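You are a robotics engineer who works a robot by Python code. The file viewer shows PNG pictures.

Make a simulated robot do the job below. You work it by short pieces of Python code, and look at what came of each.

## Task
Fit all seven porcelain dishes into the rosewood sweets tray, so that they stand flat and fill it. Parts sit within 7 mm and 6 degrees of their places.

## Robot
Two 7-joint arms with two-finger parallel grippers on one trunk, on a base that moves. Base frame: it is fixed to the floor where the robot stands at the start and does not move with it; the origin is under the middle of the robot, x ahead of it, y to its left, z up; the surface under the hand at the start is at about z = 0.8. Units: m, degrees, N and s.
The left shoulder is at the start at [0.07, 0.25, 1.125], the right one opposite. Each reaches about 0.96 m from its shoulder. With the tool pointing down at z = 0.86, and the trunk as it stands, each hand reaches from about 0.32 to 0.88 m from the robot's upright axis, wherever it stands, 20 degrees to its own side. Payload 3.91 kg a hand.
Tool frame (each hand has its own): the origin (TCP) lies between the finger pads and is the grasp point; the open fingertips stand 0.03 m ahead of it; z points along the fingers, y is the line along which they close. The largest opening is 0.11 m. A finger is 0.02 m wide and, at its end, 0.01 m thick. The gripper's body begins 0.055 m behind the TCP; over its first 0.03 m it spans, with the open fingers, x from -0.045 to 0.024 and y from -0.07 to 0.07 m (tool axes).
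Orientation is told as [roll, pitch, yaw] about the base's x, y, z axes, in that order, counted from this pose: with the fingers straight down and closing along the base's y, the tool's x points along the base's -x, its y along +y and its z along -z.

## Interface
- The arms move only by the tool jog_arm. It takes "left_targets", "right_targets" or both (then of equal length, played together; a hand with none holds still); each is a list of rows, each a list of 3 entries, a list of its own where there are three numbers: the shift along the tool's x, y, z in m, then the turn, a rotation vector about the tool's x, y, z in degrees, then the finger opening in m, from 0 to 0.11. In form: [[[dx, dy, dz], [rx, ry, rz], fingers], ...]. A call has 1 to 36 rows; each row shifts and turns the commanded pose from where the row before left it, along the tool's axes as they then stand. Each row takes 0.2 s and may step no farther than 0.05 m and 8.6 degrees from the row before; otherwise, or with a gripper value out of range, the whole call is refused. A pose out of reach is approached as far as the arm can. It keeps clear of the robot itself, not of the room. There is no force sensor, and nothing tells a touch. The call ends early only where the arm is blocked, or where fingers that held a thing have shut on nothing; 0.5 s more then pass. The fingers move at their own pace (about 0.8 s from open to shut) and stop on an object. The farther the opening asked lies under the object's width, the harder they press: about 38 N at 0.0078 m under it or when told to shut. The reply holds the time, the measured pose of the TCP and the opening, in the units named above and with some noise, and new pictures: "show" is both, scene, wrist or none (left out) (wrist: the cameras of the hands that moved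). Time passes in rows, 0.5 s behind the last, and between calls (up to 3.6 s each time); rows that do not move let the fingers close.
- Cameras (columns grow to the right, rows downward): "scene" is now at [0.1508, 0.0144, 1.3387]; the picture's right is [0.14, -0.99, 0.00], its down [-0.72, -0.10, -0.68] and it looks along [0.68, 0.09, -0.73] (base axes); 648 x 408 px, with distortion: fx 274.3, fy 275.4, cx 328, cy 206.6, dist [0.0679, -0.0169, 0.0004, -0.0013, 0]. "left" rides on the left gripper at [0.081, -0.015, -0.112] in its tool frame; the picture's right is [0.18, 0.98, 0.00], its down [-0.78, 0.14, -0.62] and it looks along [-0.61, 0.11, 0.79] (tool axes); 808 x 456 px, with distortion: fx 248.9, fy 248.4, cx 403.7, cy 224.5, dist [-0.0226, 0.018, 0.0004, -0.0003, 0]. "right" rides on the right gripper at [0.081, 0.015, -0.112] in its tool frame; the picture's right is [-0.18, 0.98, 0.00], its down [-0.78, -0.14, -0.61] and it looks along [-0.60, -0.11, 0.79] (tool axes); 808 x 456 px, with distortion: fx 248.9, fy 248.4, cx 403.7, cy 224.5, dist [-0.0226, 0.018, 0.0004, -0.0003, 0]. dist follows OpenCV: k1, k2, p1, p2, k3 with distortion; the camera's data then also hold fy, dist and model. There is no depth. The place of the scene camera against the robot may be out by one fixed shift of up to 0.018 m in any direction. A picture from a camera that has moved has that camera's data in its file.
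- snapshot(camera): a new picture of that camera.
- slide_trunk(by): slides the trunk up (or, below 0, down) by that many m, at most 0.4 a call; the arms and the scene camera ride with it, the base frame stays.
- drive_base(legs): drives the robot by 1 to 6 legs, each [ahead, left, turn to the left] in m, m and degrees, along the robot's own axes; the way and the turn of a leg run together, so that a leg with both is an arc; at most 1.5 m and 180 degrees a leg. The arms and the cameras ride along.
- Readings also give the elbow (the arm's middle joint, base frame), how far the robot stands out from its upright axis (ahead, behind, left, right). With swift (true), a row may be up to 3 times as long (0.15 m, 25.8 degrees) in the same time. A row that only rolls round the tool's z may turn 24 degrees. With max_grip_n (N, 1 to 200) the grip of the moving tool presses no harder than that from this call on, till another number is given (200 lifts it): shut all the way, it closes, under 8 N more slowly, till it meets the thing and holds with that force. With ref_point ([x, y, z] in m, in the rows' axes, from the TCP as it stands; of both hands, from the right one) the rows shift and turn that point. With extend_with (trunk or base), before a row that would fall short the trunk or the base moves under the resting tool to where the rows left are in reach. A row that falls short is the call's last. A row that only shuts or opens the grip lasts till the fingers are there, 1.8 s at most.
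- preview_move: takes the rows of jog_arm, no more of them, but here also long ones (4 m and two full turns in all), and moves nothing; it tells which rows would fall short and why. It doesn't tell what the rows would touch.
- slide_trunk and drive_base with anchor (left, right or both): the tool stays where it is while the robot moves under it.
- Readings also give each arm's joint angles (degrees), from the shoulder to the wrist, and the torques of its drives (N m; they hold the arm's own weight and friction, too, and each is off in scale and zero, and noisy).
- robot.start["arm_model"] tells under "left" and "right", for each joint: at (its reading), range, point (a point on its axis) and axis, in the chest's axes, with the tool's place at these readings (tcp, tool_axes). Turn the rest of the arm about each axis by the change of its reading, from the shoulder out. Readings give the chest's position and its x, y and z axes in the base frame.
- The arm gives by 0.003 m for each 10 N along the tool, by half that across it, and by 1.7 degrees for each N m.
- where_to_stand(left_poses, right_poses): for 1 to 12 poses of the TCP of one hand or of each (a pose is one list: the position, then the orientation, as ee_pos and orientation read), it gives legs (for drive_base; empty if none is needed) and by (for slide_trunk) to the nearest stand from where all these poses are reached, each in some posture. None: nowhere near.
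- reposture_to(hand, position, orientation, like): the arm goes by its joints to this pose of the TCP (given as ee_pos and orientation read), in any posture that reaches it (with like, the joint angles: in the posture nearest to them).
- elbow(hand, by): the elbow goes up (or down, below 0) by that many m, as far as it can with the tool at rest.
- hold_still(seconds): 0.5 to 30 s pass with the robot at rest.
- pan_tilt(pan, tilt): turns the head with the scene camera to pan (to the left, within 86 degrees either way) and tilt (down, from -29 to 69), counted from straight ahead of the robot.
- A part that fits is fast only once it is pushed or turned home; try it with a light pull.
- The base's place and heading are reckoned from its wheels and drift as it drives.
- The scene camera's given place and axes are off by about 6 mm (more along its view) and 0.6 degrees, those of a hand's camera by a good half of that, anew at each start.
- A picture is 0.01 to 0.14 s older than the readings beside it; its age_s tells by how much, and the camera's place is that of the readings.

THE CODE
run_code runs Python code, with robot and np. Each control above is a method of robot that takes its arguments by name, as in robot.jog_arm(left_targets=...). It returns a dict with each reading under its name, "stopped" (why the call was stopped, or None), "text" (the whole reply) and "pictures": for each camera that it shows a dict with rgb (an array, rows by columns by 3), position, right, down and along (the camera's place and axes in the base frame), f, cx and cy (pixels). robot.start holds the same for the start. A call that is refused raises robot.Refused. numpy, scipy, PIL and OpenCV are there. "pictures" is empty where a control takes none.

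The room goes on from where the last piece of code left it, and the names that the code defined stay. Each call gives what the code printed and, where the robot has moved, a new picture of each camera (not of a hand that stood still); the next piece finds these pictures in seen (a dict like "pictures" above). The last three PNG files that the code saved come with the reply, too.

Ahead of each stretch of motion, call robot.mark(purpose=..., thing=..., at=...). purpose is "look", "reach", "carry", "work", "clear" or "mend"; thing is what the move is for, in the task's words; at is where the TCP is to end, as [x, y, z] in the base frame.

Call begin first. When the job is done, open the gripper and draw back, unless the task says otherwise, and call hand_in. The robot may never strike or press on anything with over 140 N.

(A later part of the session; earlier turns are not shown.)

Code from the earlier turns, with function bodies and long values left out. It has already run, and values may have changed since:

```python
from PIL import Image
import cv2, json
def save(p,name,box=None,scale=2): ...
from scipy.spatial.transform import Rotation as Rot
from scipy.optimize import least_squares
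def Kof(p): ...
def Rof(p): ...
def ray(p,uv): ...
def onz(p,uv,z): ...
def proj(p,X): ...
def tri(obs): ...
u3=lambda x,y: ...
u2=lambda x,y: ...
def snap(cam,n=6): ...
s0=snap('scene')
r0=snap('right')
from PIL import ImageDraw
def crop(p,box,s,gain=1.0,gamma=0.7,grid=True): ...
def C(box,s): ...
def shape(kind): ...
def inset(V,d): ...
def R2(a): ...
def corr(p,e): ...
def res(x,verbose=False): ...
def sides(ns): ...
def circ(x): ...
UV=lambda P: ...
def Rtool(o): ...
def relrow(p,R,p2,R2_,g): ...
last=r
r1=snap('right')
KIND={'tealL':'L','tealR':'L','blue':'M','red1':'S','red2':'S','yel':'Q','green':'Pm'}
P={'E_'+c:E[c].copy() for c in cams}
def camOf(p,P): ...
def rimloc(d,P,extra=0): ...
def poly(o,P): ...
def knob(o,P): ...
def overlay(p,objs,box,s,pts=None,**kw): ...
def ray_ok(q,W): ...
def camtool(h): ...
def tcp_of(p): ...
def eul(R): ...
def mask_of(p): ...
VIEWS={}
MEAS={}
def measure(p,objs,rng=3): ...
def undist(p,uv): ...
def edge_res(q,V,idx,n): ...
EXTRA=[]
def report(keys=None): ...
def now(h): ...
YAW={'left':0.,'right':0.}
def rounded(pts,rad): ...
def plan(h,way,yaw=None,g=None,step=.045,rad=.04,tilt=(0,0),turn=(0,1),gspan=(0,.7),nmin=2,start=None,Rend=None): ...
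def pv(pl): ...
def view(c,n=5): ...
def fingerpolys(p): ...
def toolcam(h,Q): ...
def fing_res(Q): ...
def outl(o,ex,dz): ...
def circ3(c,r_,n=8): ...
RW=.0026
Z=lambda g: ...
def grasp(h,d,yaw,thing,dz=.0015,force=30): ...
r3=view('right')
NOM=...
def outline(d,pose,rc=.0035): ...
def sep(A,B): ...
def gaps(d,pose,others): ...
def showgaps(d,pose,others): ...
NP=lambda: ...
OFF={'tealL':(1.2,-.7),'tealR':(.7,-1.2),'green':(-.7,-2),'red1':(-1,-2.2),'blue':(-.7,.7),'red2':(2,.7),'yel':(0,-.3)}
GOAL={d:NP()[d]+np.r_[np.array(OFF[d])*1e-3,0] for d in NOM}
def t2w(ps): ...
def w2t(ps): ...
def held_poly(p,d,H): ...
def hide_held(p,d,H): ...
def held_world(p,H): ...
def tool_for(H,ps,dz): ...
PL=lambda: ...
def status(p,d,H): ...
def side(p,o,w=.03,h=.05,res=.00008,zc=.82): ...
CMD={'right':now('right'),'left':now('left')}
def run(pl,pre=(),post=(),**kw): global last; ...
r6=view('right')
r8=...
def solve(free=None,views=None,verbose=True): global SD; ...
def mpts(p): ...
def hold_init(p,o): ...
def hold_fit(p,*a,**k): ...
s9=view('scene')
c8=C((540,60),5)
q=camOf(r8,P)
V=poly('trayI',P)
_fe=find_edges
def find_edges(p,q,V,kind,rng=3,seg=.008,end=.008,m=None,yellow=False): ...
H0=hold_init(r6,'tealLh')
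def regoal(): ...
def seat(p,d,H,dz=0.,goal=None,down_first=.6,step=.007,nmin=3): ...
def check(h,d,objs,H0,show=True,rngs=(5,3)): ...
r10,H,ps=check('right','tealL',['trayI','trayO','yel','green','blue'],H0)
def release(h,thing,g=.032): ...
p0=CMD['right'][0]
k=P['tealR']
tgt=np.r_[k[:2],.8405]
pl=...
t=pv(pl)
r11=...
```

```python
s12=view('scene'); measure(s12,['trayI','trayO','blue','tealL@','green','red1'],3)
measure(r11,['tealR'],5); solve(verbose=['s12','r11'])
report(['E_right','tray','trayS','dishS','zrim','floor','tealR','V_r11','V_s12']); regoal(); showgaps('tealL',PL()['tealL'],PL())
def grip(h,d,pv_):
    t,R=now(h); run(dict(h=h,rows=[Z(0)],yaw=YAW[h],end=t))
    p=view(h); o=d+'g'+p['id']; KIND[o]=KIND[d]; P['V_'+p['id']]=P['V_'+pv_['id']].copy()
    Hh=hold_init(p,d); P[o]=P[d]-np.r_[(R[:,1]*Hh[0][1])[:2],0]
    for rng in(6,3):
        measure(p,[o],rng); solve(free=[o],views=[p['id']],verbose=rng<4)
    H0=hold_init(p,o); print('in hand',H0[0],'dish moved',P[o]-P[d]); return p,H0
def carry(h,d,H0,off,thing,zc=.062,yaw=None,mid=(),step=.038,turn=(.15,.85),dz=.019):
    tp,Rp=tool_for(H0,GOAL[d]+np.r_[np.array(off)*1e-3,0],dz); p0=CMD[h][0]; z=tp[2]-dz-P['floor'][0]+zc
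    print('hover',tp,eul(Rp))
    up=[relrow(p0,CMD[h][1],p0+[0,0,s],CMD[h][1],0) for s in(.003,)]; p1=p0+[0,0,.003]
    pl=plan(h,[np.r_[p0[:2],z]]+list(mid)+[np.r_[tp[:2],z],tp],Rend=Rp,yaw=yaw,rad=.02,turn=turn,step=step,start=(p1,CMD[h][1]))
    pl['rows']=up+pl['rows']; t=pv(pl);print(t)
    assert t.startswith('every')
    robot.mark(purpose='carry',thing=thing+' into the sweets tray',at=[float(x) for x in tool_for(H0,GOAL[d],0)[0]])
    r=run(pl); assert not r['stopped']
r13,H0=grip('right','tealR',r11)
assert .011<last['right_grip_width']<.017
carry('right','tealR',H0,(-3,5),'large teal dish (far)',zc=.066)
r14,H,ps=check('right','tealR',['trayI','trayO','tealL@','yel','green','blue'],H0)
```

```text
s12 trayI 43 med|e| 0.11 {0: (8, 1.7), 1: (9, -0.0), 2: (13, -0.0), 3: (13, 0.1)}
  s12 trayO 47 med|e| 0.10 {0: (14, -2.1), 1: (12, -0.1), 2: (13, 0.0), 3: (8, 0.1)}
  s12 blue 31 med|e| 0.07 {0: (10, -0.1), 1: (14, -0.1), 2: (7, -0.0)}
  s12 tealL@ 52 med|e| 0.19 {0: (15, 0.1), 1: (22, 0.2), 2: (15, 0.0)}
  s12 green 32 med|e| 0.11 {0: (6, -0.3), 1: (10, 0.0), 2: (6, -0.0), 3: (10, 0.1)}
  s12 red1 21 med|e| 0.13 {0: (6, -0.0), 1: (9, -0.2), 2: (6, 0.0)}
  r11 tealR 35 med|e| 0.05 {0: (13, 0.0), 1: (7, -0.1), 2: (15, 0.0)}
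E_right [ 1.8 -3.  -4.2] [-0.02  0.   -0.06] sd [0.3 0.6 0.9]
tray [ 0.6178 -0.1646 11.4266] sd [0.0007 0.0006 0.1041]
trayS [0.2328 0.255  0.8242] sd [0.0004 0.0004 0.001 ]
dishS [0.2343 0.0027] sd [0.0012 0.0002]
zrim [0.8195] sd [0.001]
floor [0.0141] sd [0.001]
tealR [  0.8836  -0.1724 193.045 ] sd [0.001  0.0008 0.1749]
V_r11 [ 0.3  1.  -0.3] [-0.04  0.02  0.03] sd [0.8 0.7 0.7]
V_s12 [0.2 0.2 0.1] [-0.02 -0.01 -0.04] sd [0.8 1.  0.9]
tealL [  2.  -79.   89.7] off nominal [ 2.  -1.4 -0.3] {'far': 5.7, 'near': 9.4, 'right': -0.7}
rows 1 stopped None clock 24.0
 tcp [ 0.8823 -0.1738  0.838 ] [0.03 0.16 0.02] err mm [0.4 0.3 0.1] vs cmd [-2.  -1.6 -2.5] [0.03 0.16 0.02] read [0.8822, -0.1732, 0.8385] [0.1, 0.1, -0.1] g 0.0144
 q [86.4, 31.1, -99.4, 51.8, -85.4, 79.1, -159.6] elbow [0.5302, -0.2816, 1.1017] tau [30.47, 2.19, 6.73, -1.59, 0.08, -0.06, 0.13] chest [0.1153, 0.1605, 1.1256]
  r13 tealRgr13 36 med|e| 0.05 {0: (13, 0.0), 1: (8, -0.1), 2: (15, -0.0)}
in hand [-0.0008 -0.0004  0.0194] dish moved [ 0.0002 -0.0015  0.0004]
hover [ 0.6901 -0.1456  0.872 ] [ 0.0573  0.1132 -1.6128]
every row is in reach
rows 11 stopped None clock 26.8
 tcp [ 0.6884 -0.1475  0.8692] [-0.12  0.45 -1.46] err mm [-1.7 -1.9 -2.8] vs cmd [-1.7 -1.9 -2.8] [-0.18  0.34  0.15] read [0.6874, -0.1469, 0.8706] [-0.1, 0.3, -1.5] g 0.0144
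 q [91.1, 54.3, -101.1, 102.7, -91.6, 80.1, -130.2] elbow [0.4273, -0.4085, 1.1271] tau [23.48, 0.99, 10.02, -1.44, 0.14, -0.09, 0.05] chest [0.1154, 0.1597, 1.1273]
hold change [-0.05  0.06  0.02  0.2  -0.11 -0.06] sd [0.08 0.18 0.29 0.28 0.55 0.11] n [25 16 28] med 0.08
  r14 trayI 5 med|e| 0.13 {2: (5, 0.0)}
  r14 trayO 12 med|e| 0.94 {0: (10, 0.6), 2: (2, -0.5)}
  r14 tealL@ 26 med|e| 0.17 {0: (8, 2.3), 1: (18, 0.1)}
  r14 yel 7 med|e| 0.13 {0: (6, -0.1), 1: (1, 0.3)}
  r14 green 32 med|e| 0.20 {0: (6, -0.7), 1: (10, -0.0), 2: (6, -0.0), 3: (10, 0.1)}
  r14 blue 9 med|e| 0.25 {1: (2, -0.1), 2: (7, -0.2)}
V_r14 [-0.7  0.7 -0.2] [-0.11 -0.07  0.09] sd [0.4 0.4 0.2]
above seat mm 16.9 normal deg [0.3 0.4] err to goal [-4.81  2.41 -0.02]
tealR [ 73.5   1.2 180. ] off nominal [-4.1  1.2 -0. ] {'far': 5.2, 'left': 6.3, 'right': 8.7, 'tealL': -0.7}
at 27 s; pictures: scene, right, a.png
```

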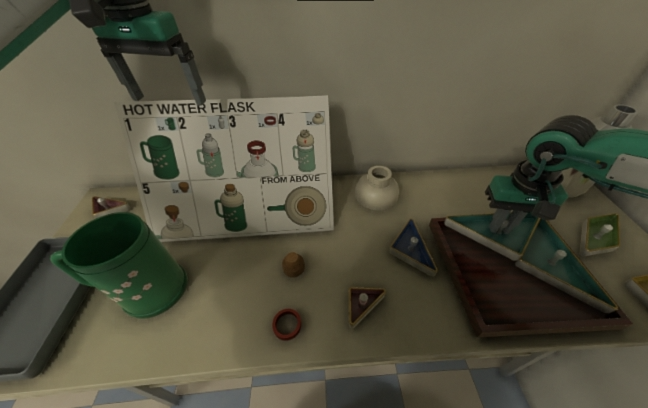

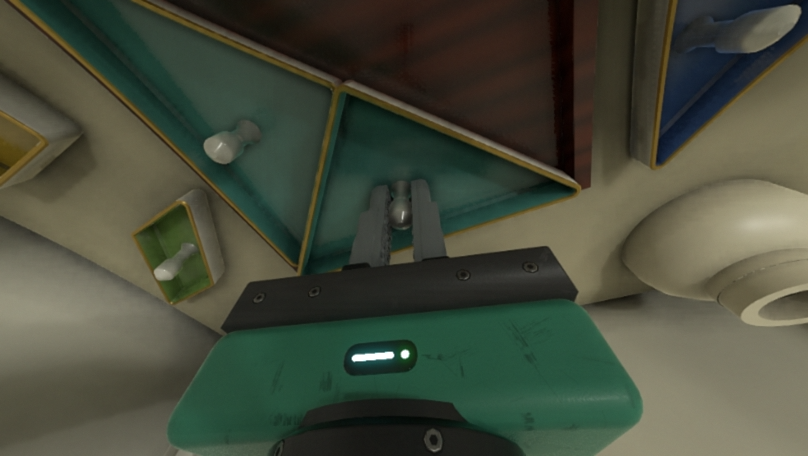

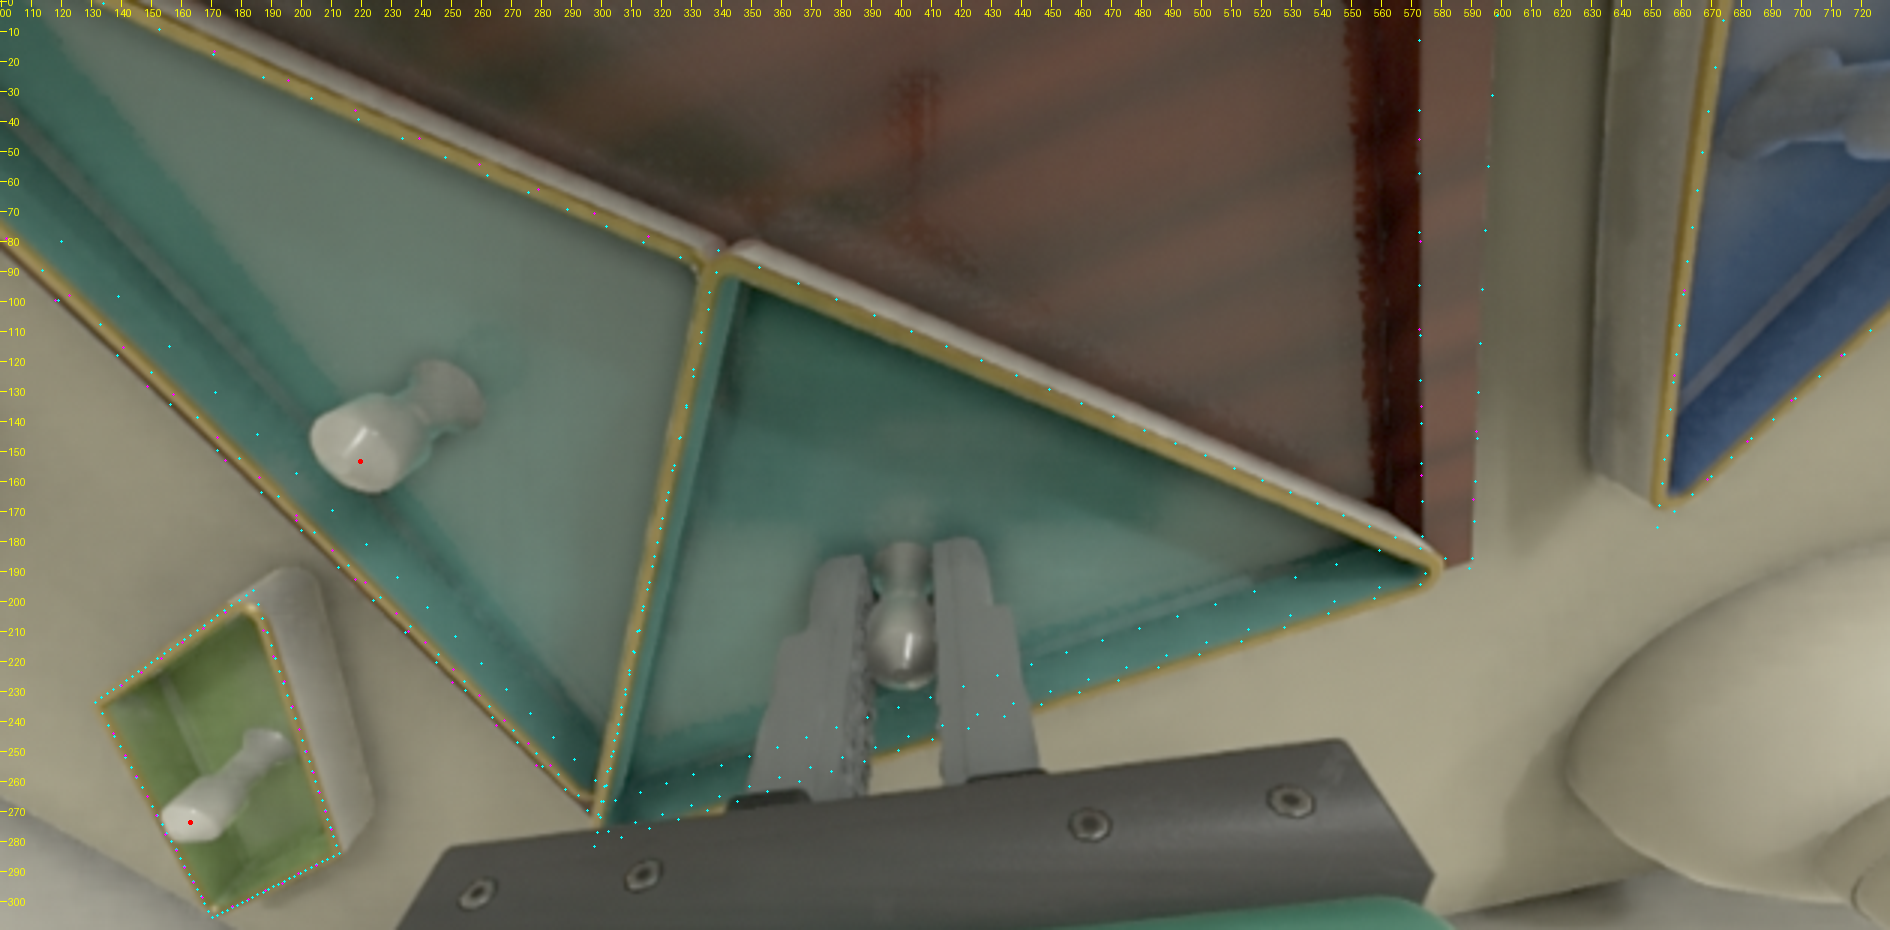

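```python
def measure(p,objs,rng=3):
    VIEWS[p['id']]=p; q=camOf(p,P); m0=mask_of(p); P.setdefault('V_'+p['id'],np.zeros(6))
    p.setdefault('placed',[k for k in P if k.endswith('@')])
    mt=np.ones_like(m0); mk=np.ones_like(m0)
    def fill(m,V):
        V=np.concatenate([np.linspace(V[i],V[(i+1)%len(V)],8) for i in range(len(V))]); V=V[ray_ok(q,V)]
        if len(V)>2: cv2.fillConvexPoly(m,cv2.convexHull(np.round(proj(q,V)).astype(np.int32)),0)
    for o in p['placed']:
        fill(mt,np.r_[outl(o,.0013,0),outl(o,.0013,-.009)])
        fill(mk,np.r_[circ3(knob(o,P),.008),circ3(knob(o,P)-[0,0,.015],.007),[knob(o,P)+[0,0,.005]]])
    mt=cv2.erode(mt,np.ones((3,3),np.uint8))
    for o in objs:
        tr=o[:4]=='tray'; near=p['cam']!='scene'
        ed=find_edges(p,q,poly(o,P),'edge' if tr else 'rim',rng,seg=(.01 if near else .016) if tr else (.007 if near else .009),m=m0*mk*(mt if tr else 1),yellow=o[:3]=='yel')
        if len(ed)>=3: MEAS[p['id'],o]=(np.array([e[0] for e in ed]),np.array([e[1] for e in ed]),np.array([e[2:] for e in ed]))
        else: MEAS.pop((p['id'],o),None)
measure(s12,['trayI','trayO','blue','tealL@','green','red1'],2.5)
for rng in(4,3):
    measure(r14,['trayI','trayO','tealL@','yel','green','blue'],rng); solve(verbose=['s12','r14'] if rng==3 else False)
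report(['E_right','tray','trayS','dishS','zrim','floor','tealL@','V_r14','V_s12']); regoal(); showgaps('tealL',PL()['tealL'],PL())
H0=hold_init(r13,'tealRgr13');H=hold_fit(r14,'tealR',H0);status(r14,'tealR',H)
overlay(r14,['tealL@',held_poly(r14,'tealR',H)],(260,50,400,290),6,gamma=.6).save('a.png')
s15=view('scene'); overlay(s15,['trayI','trayO','tealL@',held_poly(r14,'tealR',H)],(420,195,648,345),7,gamma=.55).save('c.png')
```

```text
s12 trayI 39 med|e| 0.11 {1: (13, -0.0), 2: (13, -0.1), 3: (13, 0.1)}
  s12 trayO 35 med|e| 0.07 {1: (14, -0.1), 2: (13, 0.0), 3: (8, 0.1)}
  s12 blue 31 med|e| 0.06 {0: (10, -0.1), 1: (14, -0.1), 2: (7, -0.0)}
  s12 tealL@ 52 med|e| 0.17 {0: (15, 0.0), 1: (22, 0.1), 2: (15, 0.1)}
  s12 green 32 med|e| 0.10 {0: (6, -0.2), 1: (10, 0.0), 2: (6, -0.1), 3: (10, 0.1)}
  s12 red1 21 med|e| 0.10 {0: (6, 0.0), 1: (9, -0.2), 2: (6, 0.0)}
  r14 trayI 9 med|e| 0.09 {2: (9, 0.0)}
  r14 trayO 5 med|e| 0.30 {2: (5, -0.3)}
  r14 tealL@ 33 med|e| 0.11 {0: (9, 0.1), 1: (24, 0.0)}
  r14 yel 8 med|e| 0.08 {0: (7, -0.1), 1: (1, 0.1)}
  r14 green 42 med|e| 0.14 {0: (8, -0.3), 1: (13, -0.1), 2: (8, -0.1), 3: (13, 0.1)}
  r14 blue 11 med|e| 0.32 {1: (3, -0.3), 2: (8, -0.2)}
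E_right [ 1.8 -3.  -4.2] [-0.05  0.01 -0.05] sd [0.3 0.6 0.9]
tray [ 0.6178 -0.1645 11.4176] sd [0.0007 0.0006 0.1013]
trayS [0.2328 0.255  0.8241] sd [0.0004 0.0004 0.001 ]
dishS [0.2345 0.0027] sd [0.0012 0.0002]
zrim [0.8193] sd [0.001]
floor [0.0151] sd [0.0005]
tealL@ [  0.6343  -0.2408 101.2809] sd [0.0008 0.0008 0.1992]
V_r14 [-0.8  0.5 -0.2] [-0.09 -0.03  0.05] sd [0.6 0.6 0.5]
V_s12 [0.2 0.3 0. ] [-0.01 -0.01 -0.03] sd [0.8 1.  0.9]
tealL [  1.  -78.   89.9] off nominal [ 1.  -0.4 -0.1] {'far': 6.6, 'near': 8.5, 'right': 0.5}
hold change [-0.05  0.06 -0.    0.2  -0.1  -0.05] sd [0.08 0.18 0.29 0.27 0.55 0.11] n [25 16 28] med 0.09
above seat mm 15.9 normal deg [0.29 0.37] err to goal [-5.02  2.38  0.04]
tealR [ 73.3   1.2 180. ] off nominal [-4.3  1.2  0. ] {'far': 5.4, 'left': 6.3, 'right': 8.7, 'tealL': -0.8}
at 27 s; pictures: a.png, c.png
```

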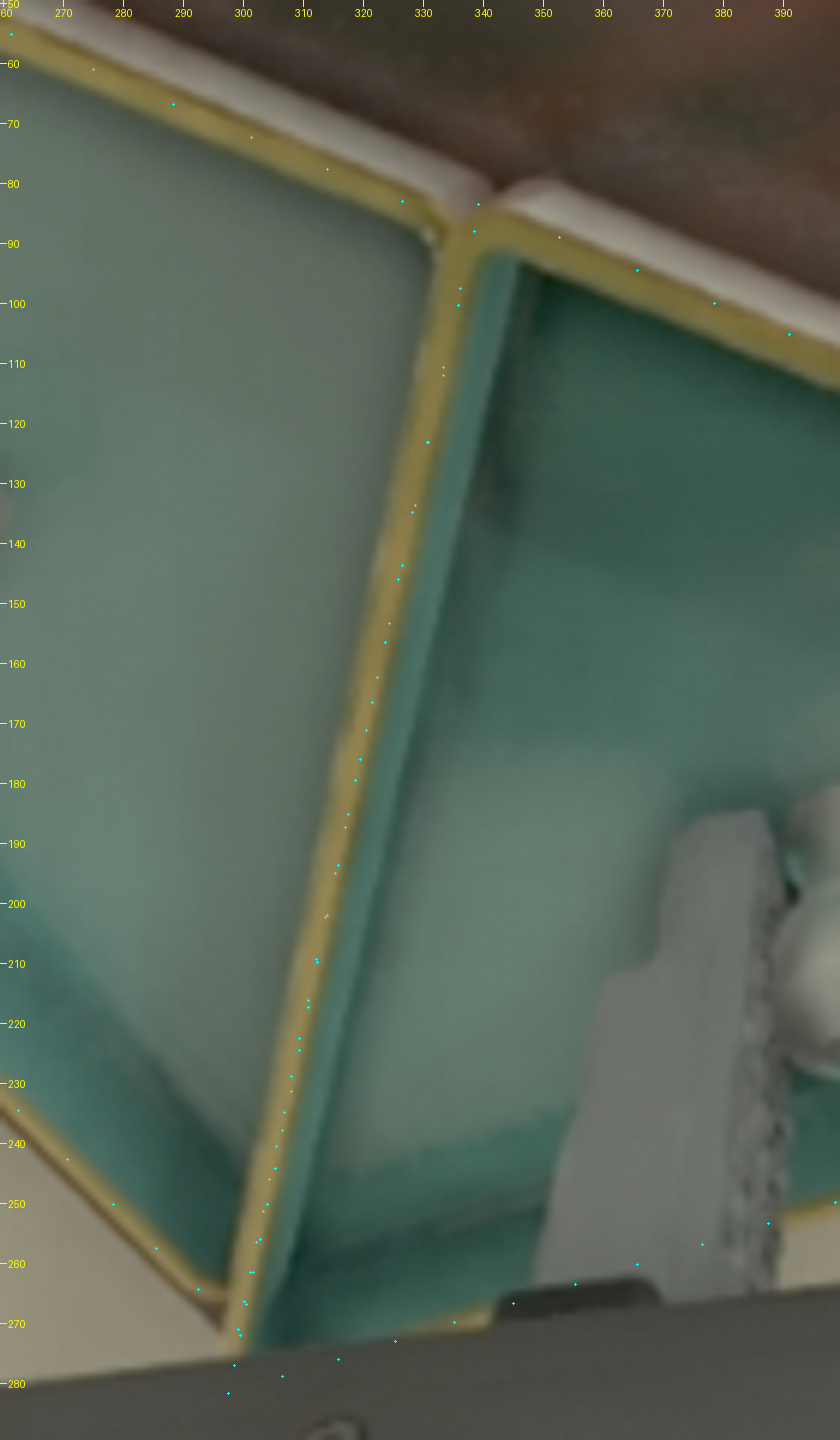

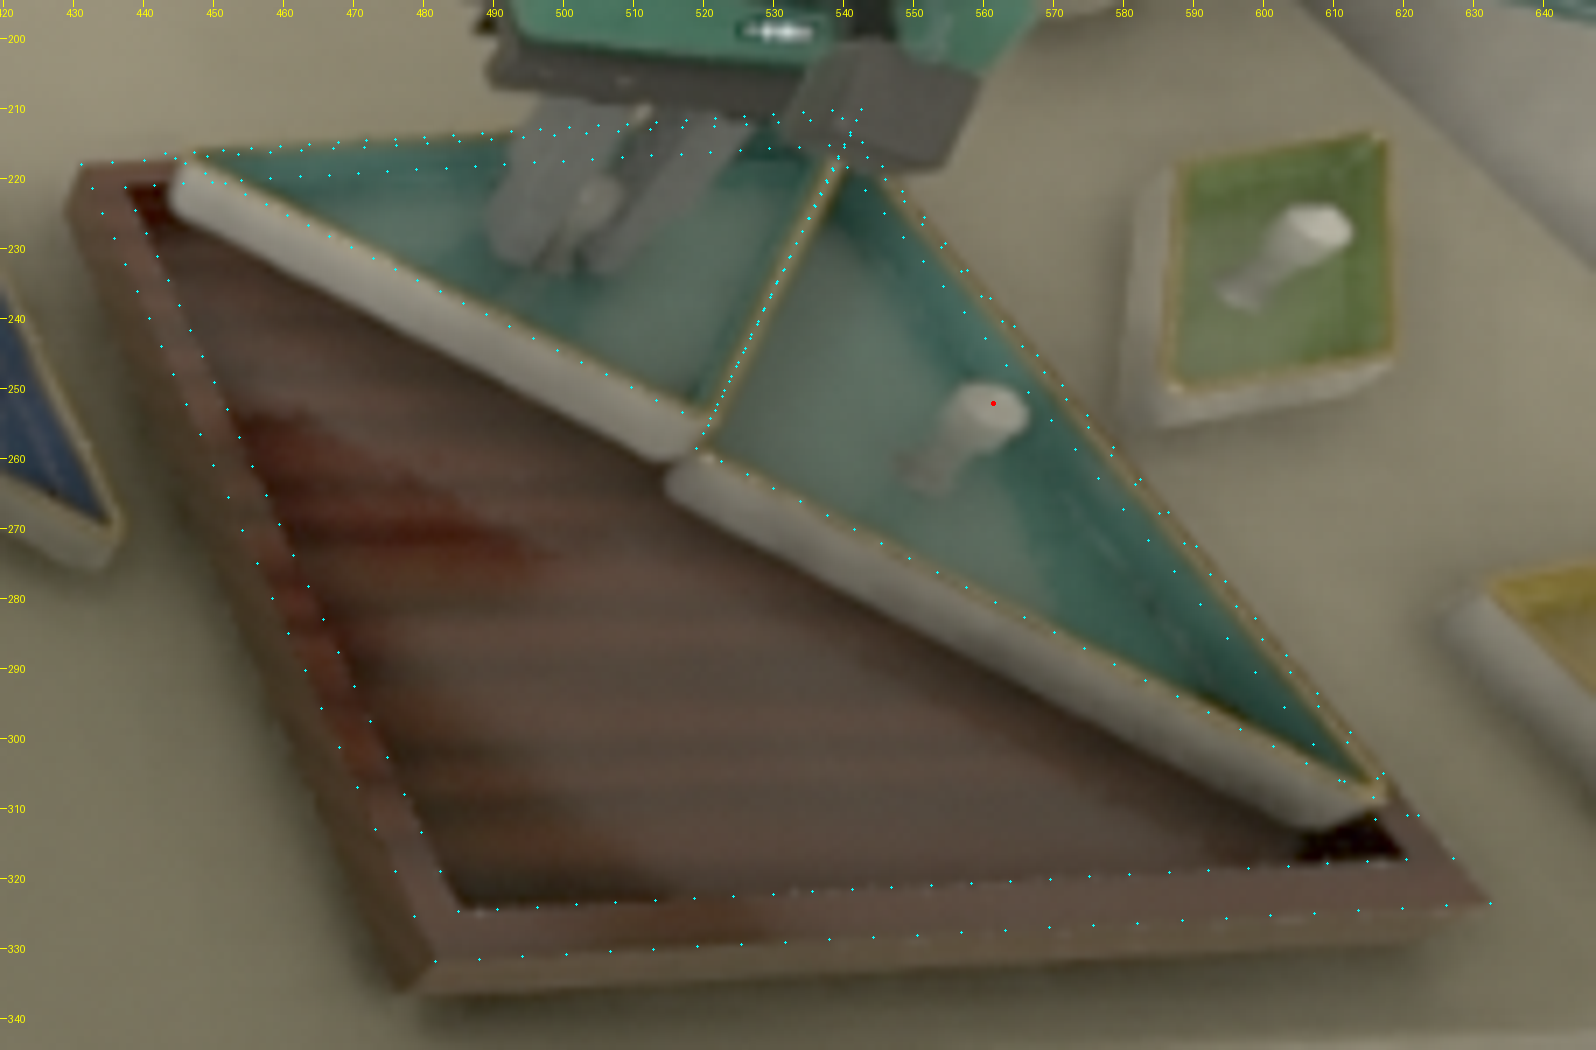

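```python
def seat2(p,d,H,via,dz=0.,goal=None,step=.007,turn=(0,.3)):
    """via: list of (du,dv,height) in mm from the goal, tray axes"""
    h=p['cam']; c,Rd=held_world(p,H); G=GOAL[d] if goal is None else goal; t,R=now(h)
    way=[t+np.r_[t2w(G+[a*1e-3,b*1e-3,0])[:2],P['zrim'][0]+P['floor'][0]+z*1e-3]-c for a,b,z in list(via)+[(0,0,dz*1e3)]]
    da=(t2w(G)[2]-Rot.from_matrix(Rd).as_euler('xyz',degrees=True)[2]+180)%360-180
    print('move',((way[-1]-t)*1e3).round(1),round(da,2))
    return run(plan(h,way,Rend=Rot.from_euler('z',da,degrees=True).as_matrix()@R,step=step,rad=.002,turn=turn,nmin=3))
seat2(r14,'tealR',H,[(-2.3,2,12),(-2,1.7,8),(0,0,2)],dz=-.0003,step=.006)
r16,H,ps=check('right','tealR',['trayI','trayO','tealL@','yel','green','blue'],H0)
```

```text
move [  5.4  -1.3 -16.2] -0.04
rows 6 stopped None clock 28.4
 tcp [ 0.6932 -0.149   0.8535] [ 0.04  0.44 -1.57] err mm [-0.6 -0.2  0.5] vs cmd [-2.4 -2.1 -2.3] [-0.02  0.33  0.08] read [0.6936, -0.1476, 0.8527] [0.0, 0.4, -1.6] g 0.0144
 q [89.5, 53.7, -101.4, 101.2, -92.5, 78.6, -130.8] elbow [0.4323, -0.4025, 1.1209] tau [24.05, 1.13, 9.52, -0.63, 0.07, 0.0, 0.13] chest [0.1154, 0.1597, 1.1273]
hold change [-0.07  0.1  -0.07 -0.01  0.35  0.04] sd [0.08 0.18 0.29 0.26 0.54 0.11] n [25 16 28] med 0.06
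  r16 trayI 8 med|e| 0.21 {2: (8, 0.1)}
  r16 trayO 8 med|e| 0.38 {2: (8, -0.0)}
  r16 tealL@ 29 med|e| 0.07 {0: (8, -0.0), 1: (21, 0.0)}
  r16 green 40 med|e| 0.13 {0: (8, -0.1), 1: (11, 0.1), 2: (8, -0.4), 3: (13, 0.0)}
  r16 blue 7 med|e| 0.23 {1: (1, -0.5), 2: (6, -0.2)}
V_r16 [-0.5  0.5  0.3] [-0.06  0.02 -0.06] sd [0.4 0.3 0.2]
above seat mm -0.3 normal deg [-0.09 -0.06] err to goal [-0.15  0.32  0.14]
tealR [ 78.2  -0.9 180.1] off nominal [ 0.6 -0.9  0.1] {'far': 0.3, 'left': 8.3, 'right': 6.7, 'tealL': 1.1}
at 28 s; pictures: scene, right, a.png
```

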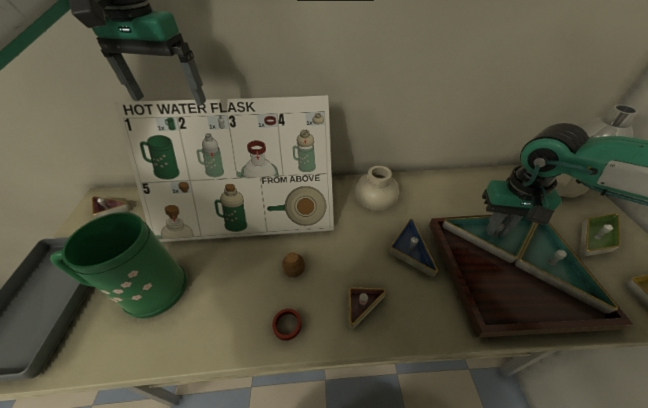

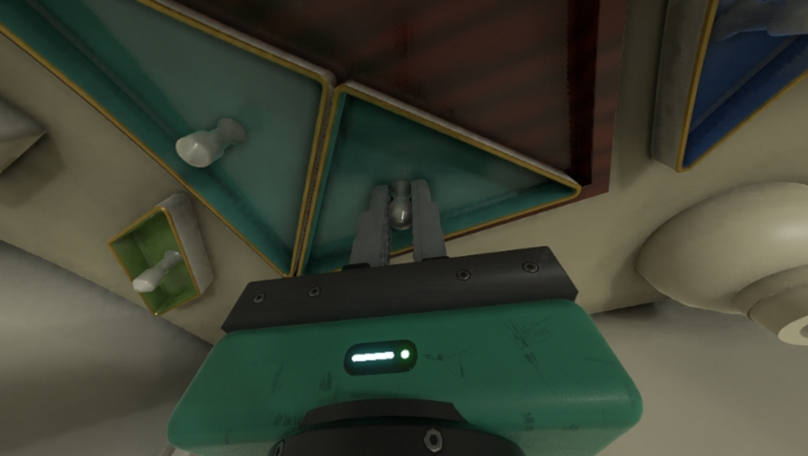

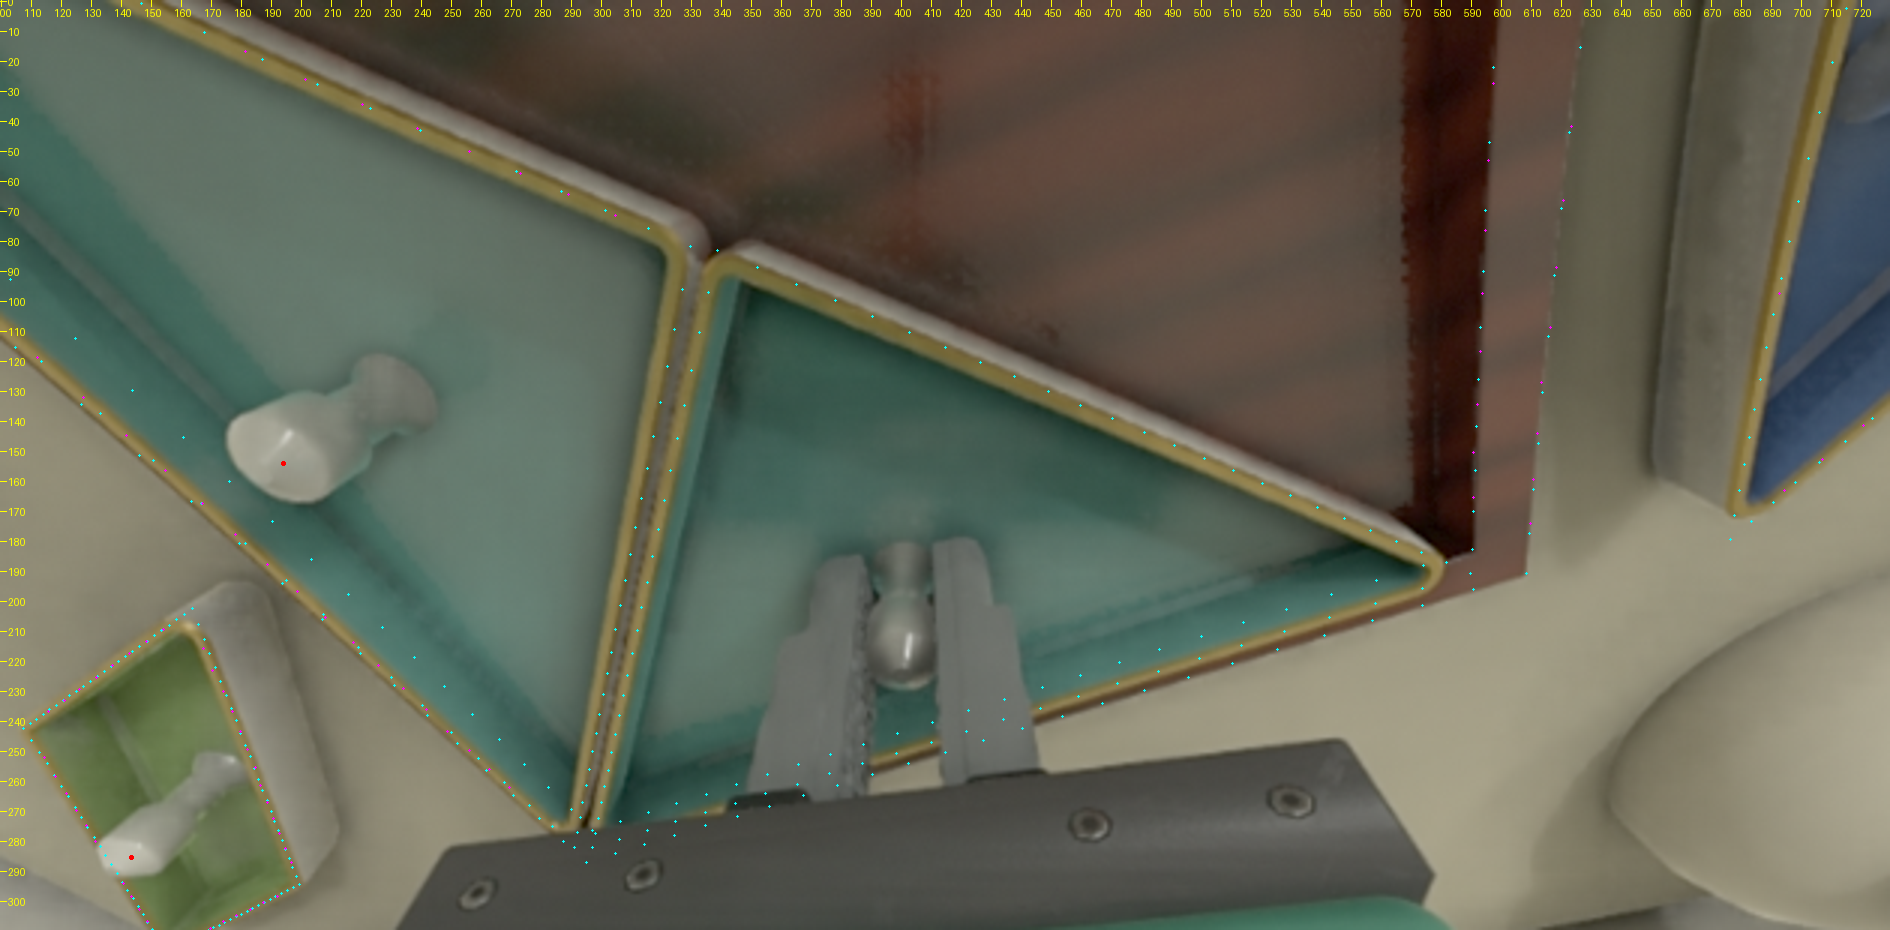

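```python
def wallview(p,a,b,z0=.79,z1=.84,res=.0001,lab=''):
    q=camOf(p,P);a=np.array(a[:2]);b=np.array(b[:2]);Ln=np.linalg.norm(b-a)
    s,z=np.meshgrid(np.linspace(0,1,600),np.arange(z1,z0,-res))
    uv=proj(q,np.c_[a+s.reshape(-1,1)*(b-a),z.ravel()]).reshape(*s.shape,2).astype(np.float32)
    im=cv2.remap(np.asarray(p['rgb'],np.float32),uv[...,0],uv[...,1],cv2.INTER_CUBIC)
    im=Image.fromarray((np.clip(im/170,0,1)**.7*255).astype(np.uint8));dr=ImageDraw.Draw(im)
    for zz in np.arange(z0,z1,.005): y=(z1-zz)/res; dr.line([0,y,10,y],fill='yellow');dr.line([295,y,305,y],fill='yellow');dr.text((12,y-5),'%.3f'%zz,fill='yellow')
    dr.text((200,5),p['id']+lab,fill='yellow');return np.array(im)
g_=outl('green',.0013,0);b_=outl('blue',.0013,0);y_=outl('yel',.0013,0);t_=poly('trayO',P);ti=poly('trayI',P);l_=outl('tealL@',.0013,0)
Image.fromarray(np.vstack([np.hstack([wallview(r16,g_[1],g_[2],lab=' green'),wallview(r10,y_[1],y_[2],lab=' yel'),wallview(r16,b_[1],b_[2],lab=' blue')]),
 np.hstack([wallview(r3,t_[2],t_[3],lab=' tray out'),wallview(r10,ti[2],ti[3],lab=' tray in'),wallview(s12,l_[0],l_[1],lab=' tealL')])])).save('a.png')
```

```text
at 28 s; pictures: a.png
```

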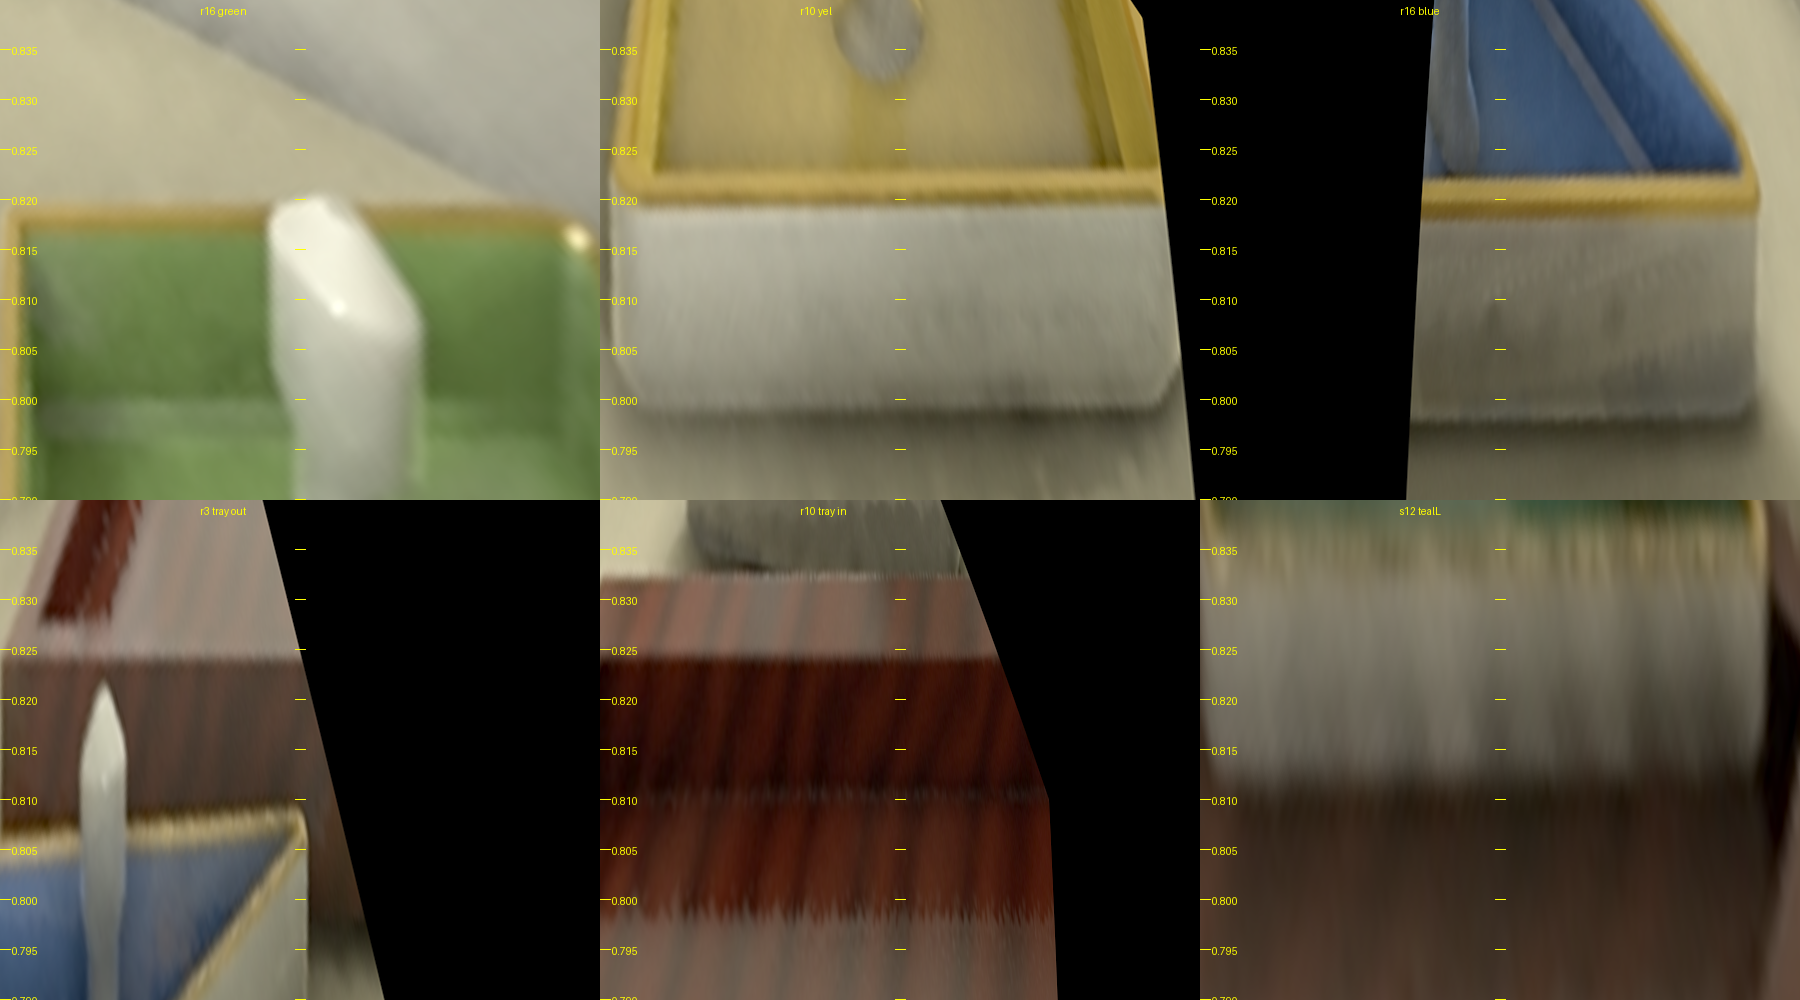

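```python
P['tealR@']=t2w(ps)
release('right','large teal dish (far)',.03)
r17=view('right'); P['V_r17']=P['V_r16'].copy(); measure(r17,['trayI','trayO','tealL@','tealR@','green','blue'],3)
def reach(h,d,yaw,g,z,thing,dx=0,zc=.915,mid=(),turn=(.1,.85),lift=True):
    p0,_=now(h); k=P[d]; xy=k[:2]+R2(k[2])@[dx,0]; tgt=np.r_[xy,z]
    pl=plan(h,([np.r_[p0[:2],zc]] if lift else [])+list(mid)+[np.r_[xy,zc],tgt],yaw=yaw,g=g,rad=.03,step=.042,turn=turn,gspan=(.25,.6),tilt=eul(now(h)[1])[:2]*.5)
    t=pv(pl);print(t); assert t.startswith('every')
    robot.mark(purpose='reach',thing=thing,at=[float(xy[0]),float(xy[1]),.84])
    r=run(pl); assert not r['stopped']
    return view(h)
r18=reach('right','green',-100,.03,.8395,'green dish')
overlay(r18,['green','yel','tealR@','tealL@','trayO'],(0,0,808,330),2,gamma=.6).save('a.png')
```

```text
rows 1 stopped None clock 29.1
 tcp [ 0.6936 -0.1479  0.8542] [ 0.16  0.04 -1.45] err mm [0.4 1.1 0.7] vs cmd [-2.  -1.  -1.6] [ 0.1  -0.08  0.2 ] read [0.6932, -0.1476, 0.855] [0.1, 0.0, -1.6] g 0.0304
 q [89.5, 53.8, -101.4, 101.3, -92.8, 78.3, -130.7] elbow [0.4298, -0.4017, 1.1192] tau [23.08, 1.18, 8.9, -1.0, 0.14, -0.09, 0.14] chest [0.1153, 0.1598, 1.1273]
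every row is in reach
rows 19 stopped None clock 33.3
 tcp [ 0.7282 -0.377   0.8381] [   0.01    0.07 -100.14] err mm [ 0.1 -0.7 -1.4] vs cmd [-1.1 -1.6 -3.3] [-0.01  0.16  0.05] read [0.7267, -0.376, 0.8392] [0.1, -0.1, -100.2] g 0.0304
 q [89.7, 64.4, -103.7, 78.9, -87.4, 76.0, -65.8] elbow [0.3684, -0.4435, 1.1202] tau [20.74, 2.21, 8.76, -1.97, 0.1, -0.19, 0.08] chest [0.1146, 0.1596, 1.1244]
at 33 s; pictures: scene, right, a.png
```

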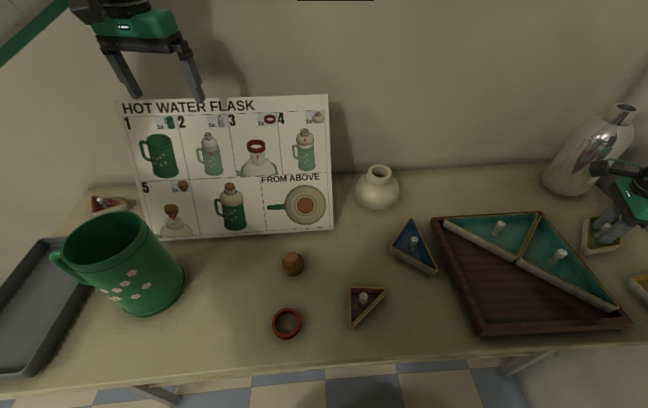

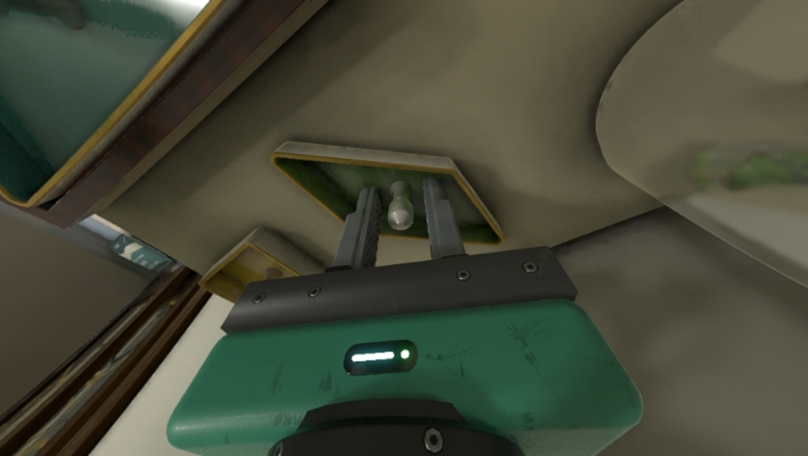

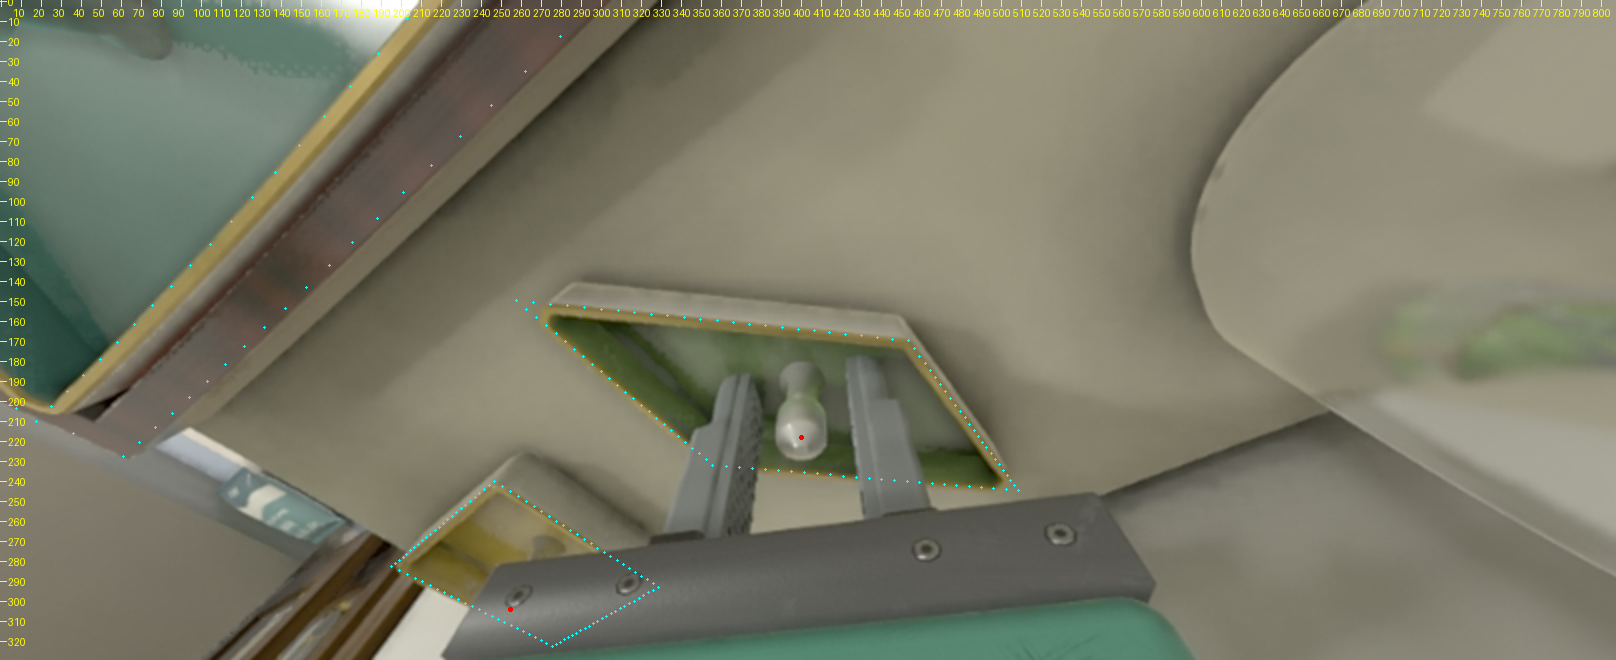

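```python
s19=view('scene'); measure(s19,['trayI','trayO','blue','tealL@','tealR@','red1'],2)
measure(r18,['green','tealL@','trayO','trayI','yel'],4); solve(verbose=['r17','r18'])
report(['E_right','tray','trayS','dishS','zrim','floor','V_r17','V_r18']); regoal()
for d in PL(): showgaps(d,PL()[d],PL())
def carry(h,d,H0,off,thing,zc=.072,yaw=None,mid=(),step=.04,turn=(.2,.9),dz=.028):
    tp,Rp=tool_for(H0,GOAL[d]+np.r_[np.array(off)*1e-3,0],dz); p0,Ra=now(h); z=tp[2]-dz-P['floor'][0]+zc
    print('hover',tp,eul(Rp))
    p1=p0+[0,0,.003]; up=[relrow(p0,Ra,p1,Ra,0)]
    pl=plan(h,[np.r_[p0[:2],z]]+list(mid)+[np.r_[tp[:2],z],tp],Rend=Rp,yaw=yaw,rad=.02,turn=turn,step=step,start=(p1,Ra))
    pl['rows']=up+pl['rows']; t=pv(pl);print(t)
    assert t.startswith('every')
    robot.mark(purpose='carry',thing=thing+' into the sweets tray',at=[float(x) for x in tool_for(H0,GOAL[d],0)[0]])
    r=run(pl); assert not r['stopped']
r20,H0=grip('right','green',r18)
assert .011<last['right_grip_width']<.017
carry('right','green',H0,(3,7),'green dish',yaw=-152)
r21,H,ps=check('right','green',['trayI','trayO','tealL@','tealR@','yel','blue','red1'],H0)
```

```text
r17 tealL@ 46 med|e| 0.11 {0: (8, 0.1), 1: (21, -0.1), 2: (17, -0.1)}
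  r17 tealR@ 51 med|e| 0.14 {0: (18, 0.1), 1: (13, 0.2), 2: (20, 0.1)}
  r17 green 40 med|e| 0.20 {0: (8, -0.2), 1: (11, 0.1), 2: (8, 0.0), 3: (13, 0.2)}
  r17 blue 4 med|e| 0.05 {2: (4, 0.0)}
  r18 green 29 med|e| 0.17 {0: (6, 0.1), 1: (3, 0.2), 2: (8, -0.1), 3: (12, 0.1)}
  r18 trayO 7 med|e| 0.27 {0: (7, 0.1)}
  r18 trayI 7 med|e| 2.71 {0: (7, -2.7)}
  r18 yel 16 med|e| 0.15 {0: (4, 0.6), 1: (9, -0.1), 2: (3, 0.0)}
E_right [ 2.  -3.  -4.3] [-0.03 -0.06 -0.05] sd [0.2 0.5 0.9]
tray [ 0.6174 -0.1644 11.4156] sd [0.0005 0.0005 0.0929]
trayS [0.2328 0.2551 0.8243] sd [0.0004 0.0004 0.001 ]
dishS [0.2339 0.0026] sd [0.0011 0.0002]
zrim [0.8194] sd [0.001]
floor [0.0146] sd [0.0003]
V_r17 [-0.6  0.6  1. ] [ 0.01 -0.19 -0.03] sd [0.5 0.5 0.4]
V_r18 [-0.1 -0.7 -0.6] [ 0.02 -0.09  0.09] sd [0.8 0.7 0.6]
tealL [  0.4 -78.8  89.8] off nominal [ 0.4 -1.2 -0.2] {'far': 7.4, 'near': 7.9, 'right': -0.4, 'tealR': 3.1}
tealR [ 78.9  -0.6 180. ] off nominal [ 1.3 -0.6  0. ] {'far': -0.2, 'left': 8.2, 'right': 7.1, 'tealL': 3.1}
rows 1 stopped None clock 34.5
 tcp [ 0.7288 -0.3759  0.8392] [   0.03    0.03 -100.18] err mm [0.6 1.1 1.1] vs cmd [-0.5 -0.4 -2.2] [0.01 0.13 0.02] read [0.7275, -0.3745, 0.8378] [0.1, -0.1, -100.2] g 0.014
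 q [89.7, 64.3, -103.7, 78.8, -87.5, 76.0, -65.7] elbow [0.3715, -0.4443, 1.1186] tau [21.25, 1.49, 8.87, -1.93, 0.39, -0.05, 0.06] chest [0.1145, 0.1596, 1.1244]
  r20 greengr20 31 med|e| 0.16 {0: (7, 0.6), 1: (3, 0.7), 2: (8, 0.3), 3: (13, 0.0)}
in hand [-0.0003 -0.0006  0.0198] dish moved [0.0004 0.0014 0.2591]
hover [ 0.5394 -0.2052  0.8818] [   0.0151    0.056  -152.3356]
every row is in reach
rows 13 stopped None clock 37.4
 tcp [ 0.5385 -0.2058  0.8812] [  -0.01   -0.01 -152.41] err mm [-0.9 -0.6 -0.6] vs cmd [-1.5 -1.1 -2.5] [-0.11  0.01 -0.06] read [0.5403, -0.2032, 0.8803] [0.0, -0.1, -152.4] g 0.014
 q [93.1, 76.9, -102.7, 127.6, -95.6, 81.8, 23.4] elbow [0.2903, -0.478, 1.1267] tau [14.33, 1.11, 8.15, -0.58, 0.06, -0.19, 0.11] chest [0.1143, 0.1592, 1.1269]
hold change [ 0.11  0.06 -0.23  0.25 -0.22 -0.11] sd [0.18 0.24 0.3  0.61 0.43 0.25] n [10  4 11 18] med 0.14
  r21 trayI 16 med|e| 0.22 {2: (10, 0.1), 3: (6, 0.4)}
  r21 trayO 33 med|e| 0.31 {0: (14, 0.3), 2: (11, -0.3), 3: (8, -0.2)}
  r21 tealL@ 29 med|e| 0.23 {0: (11, 0.0), 1: (17, -0.3), 2: (1, 0.2)}
  r21 yel 36 med|e| 0.47 {0: (9, 0.1), 1: (9, 0.5), 2: (9, 1.2), 3: (9, 0.5)}
V_r21 [ 1.5 -1.9 -1.8] [ 0.16 -0.2  -0.16] sd [0.3 0.4 0.2]
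above seat mm 27.6 normal deg [ 0.28 -0.44] err to goal [ 5.12  5.97 -0.18]
green [-82.9 -25.1  89.8] off nominal [ 4.4  4.  -0.2] {'near': 5.4, 'right': 11.8, 'tealL': 3.0}
at 37 s; pictures: scene, right, a.png
```

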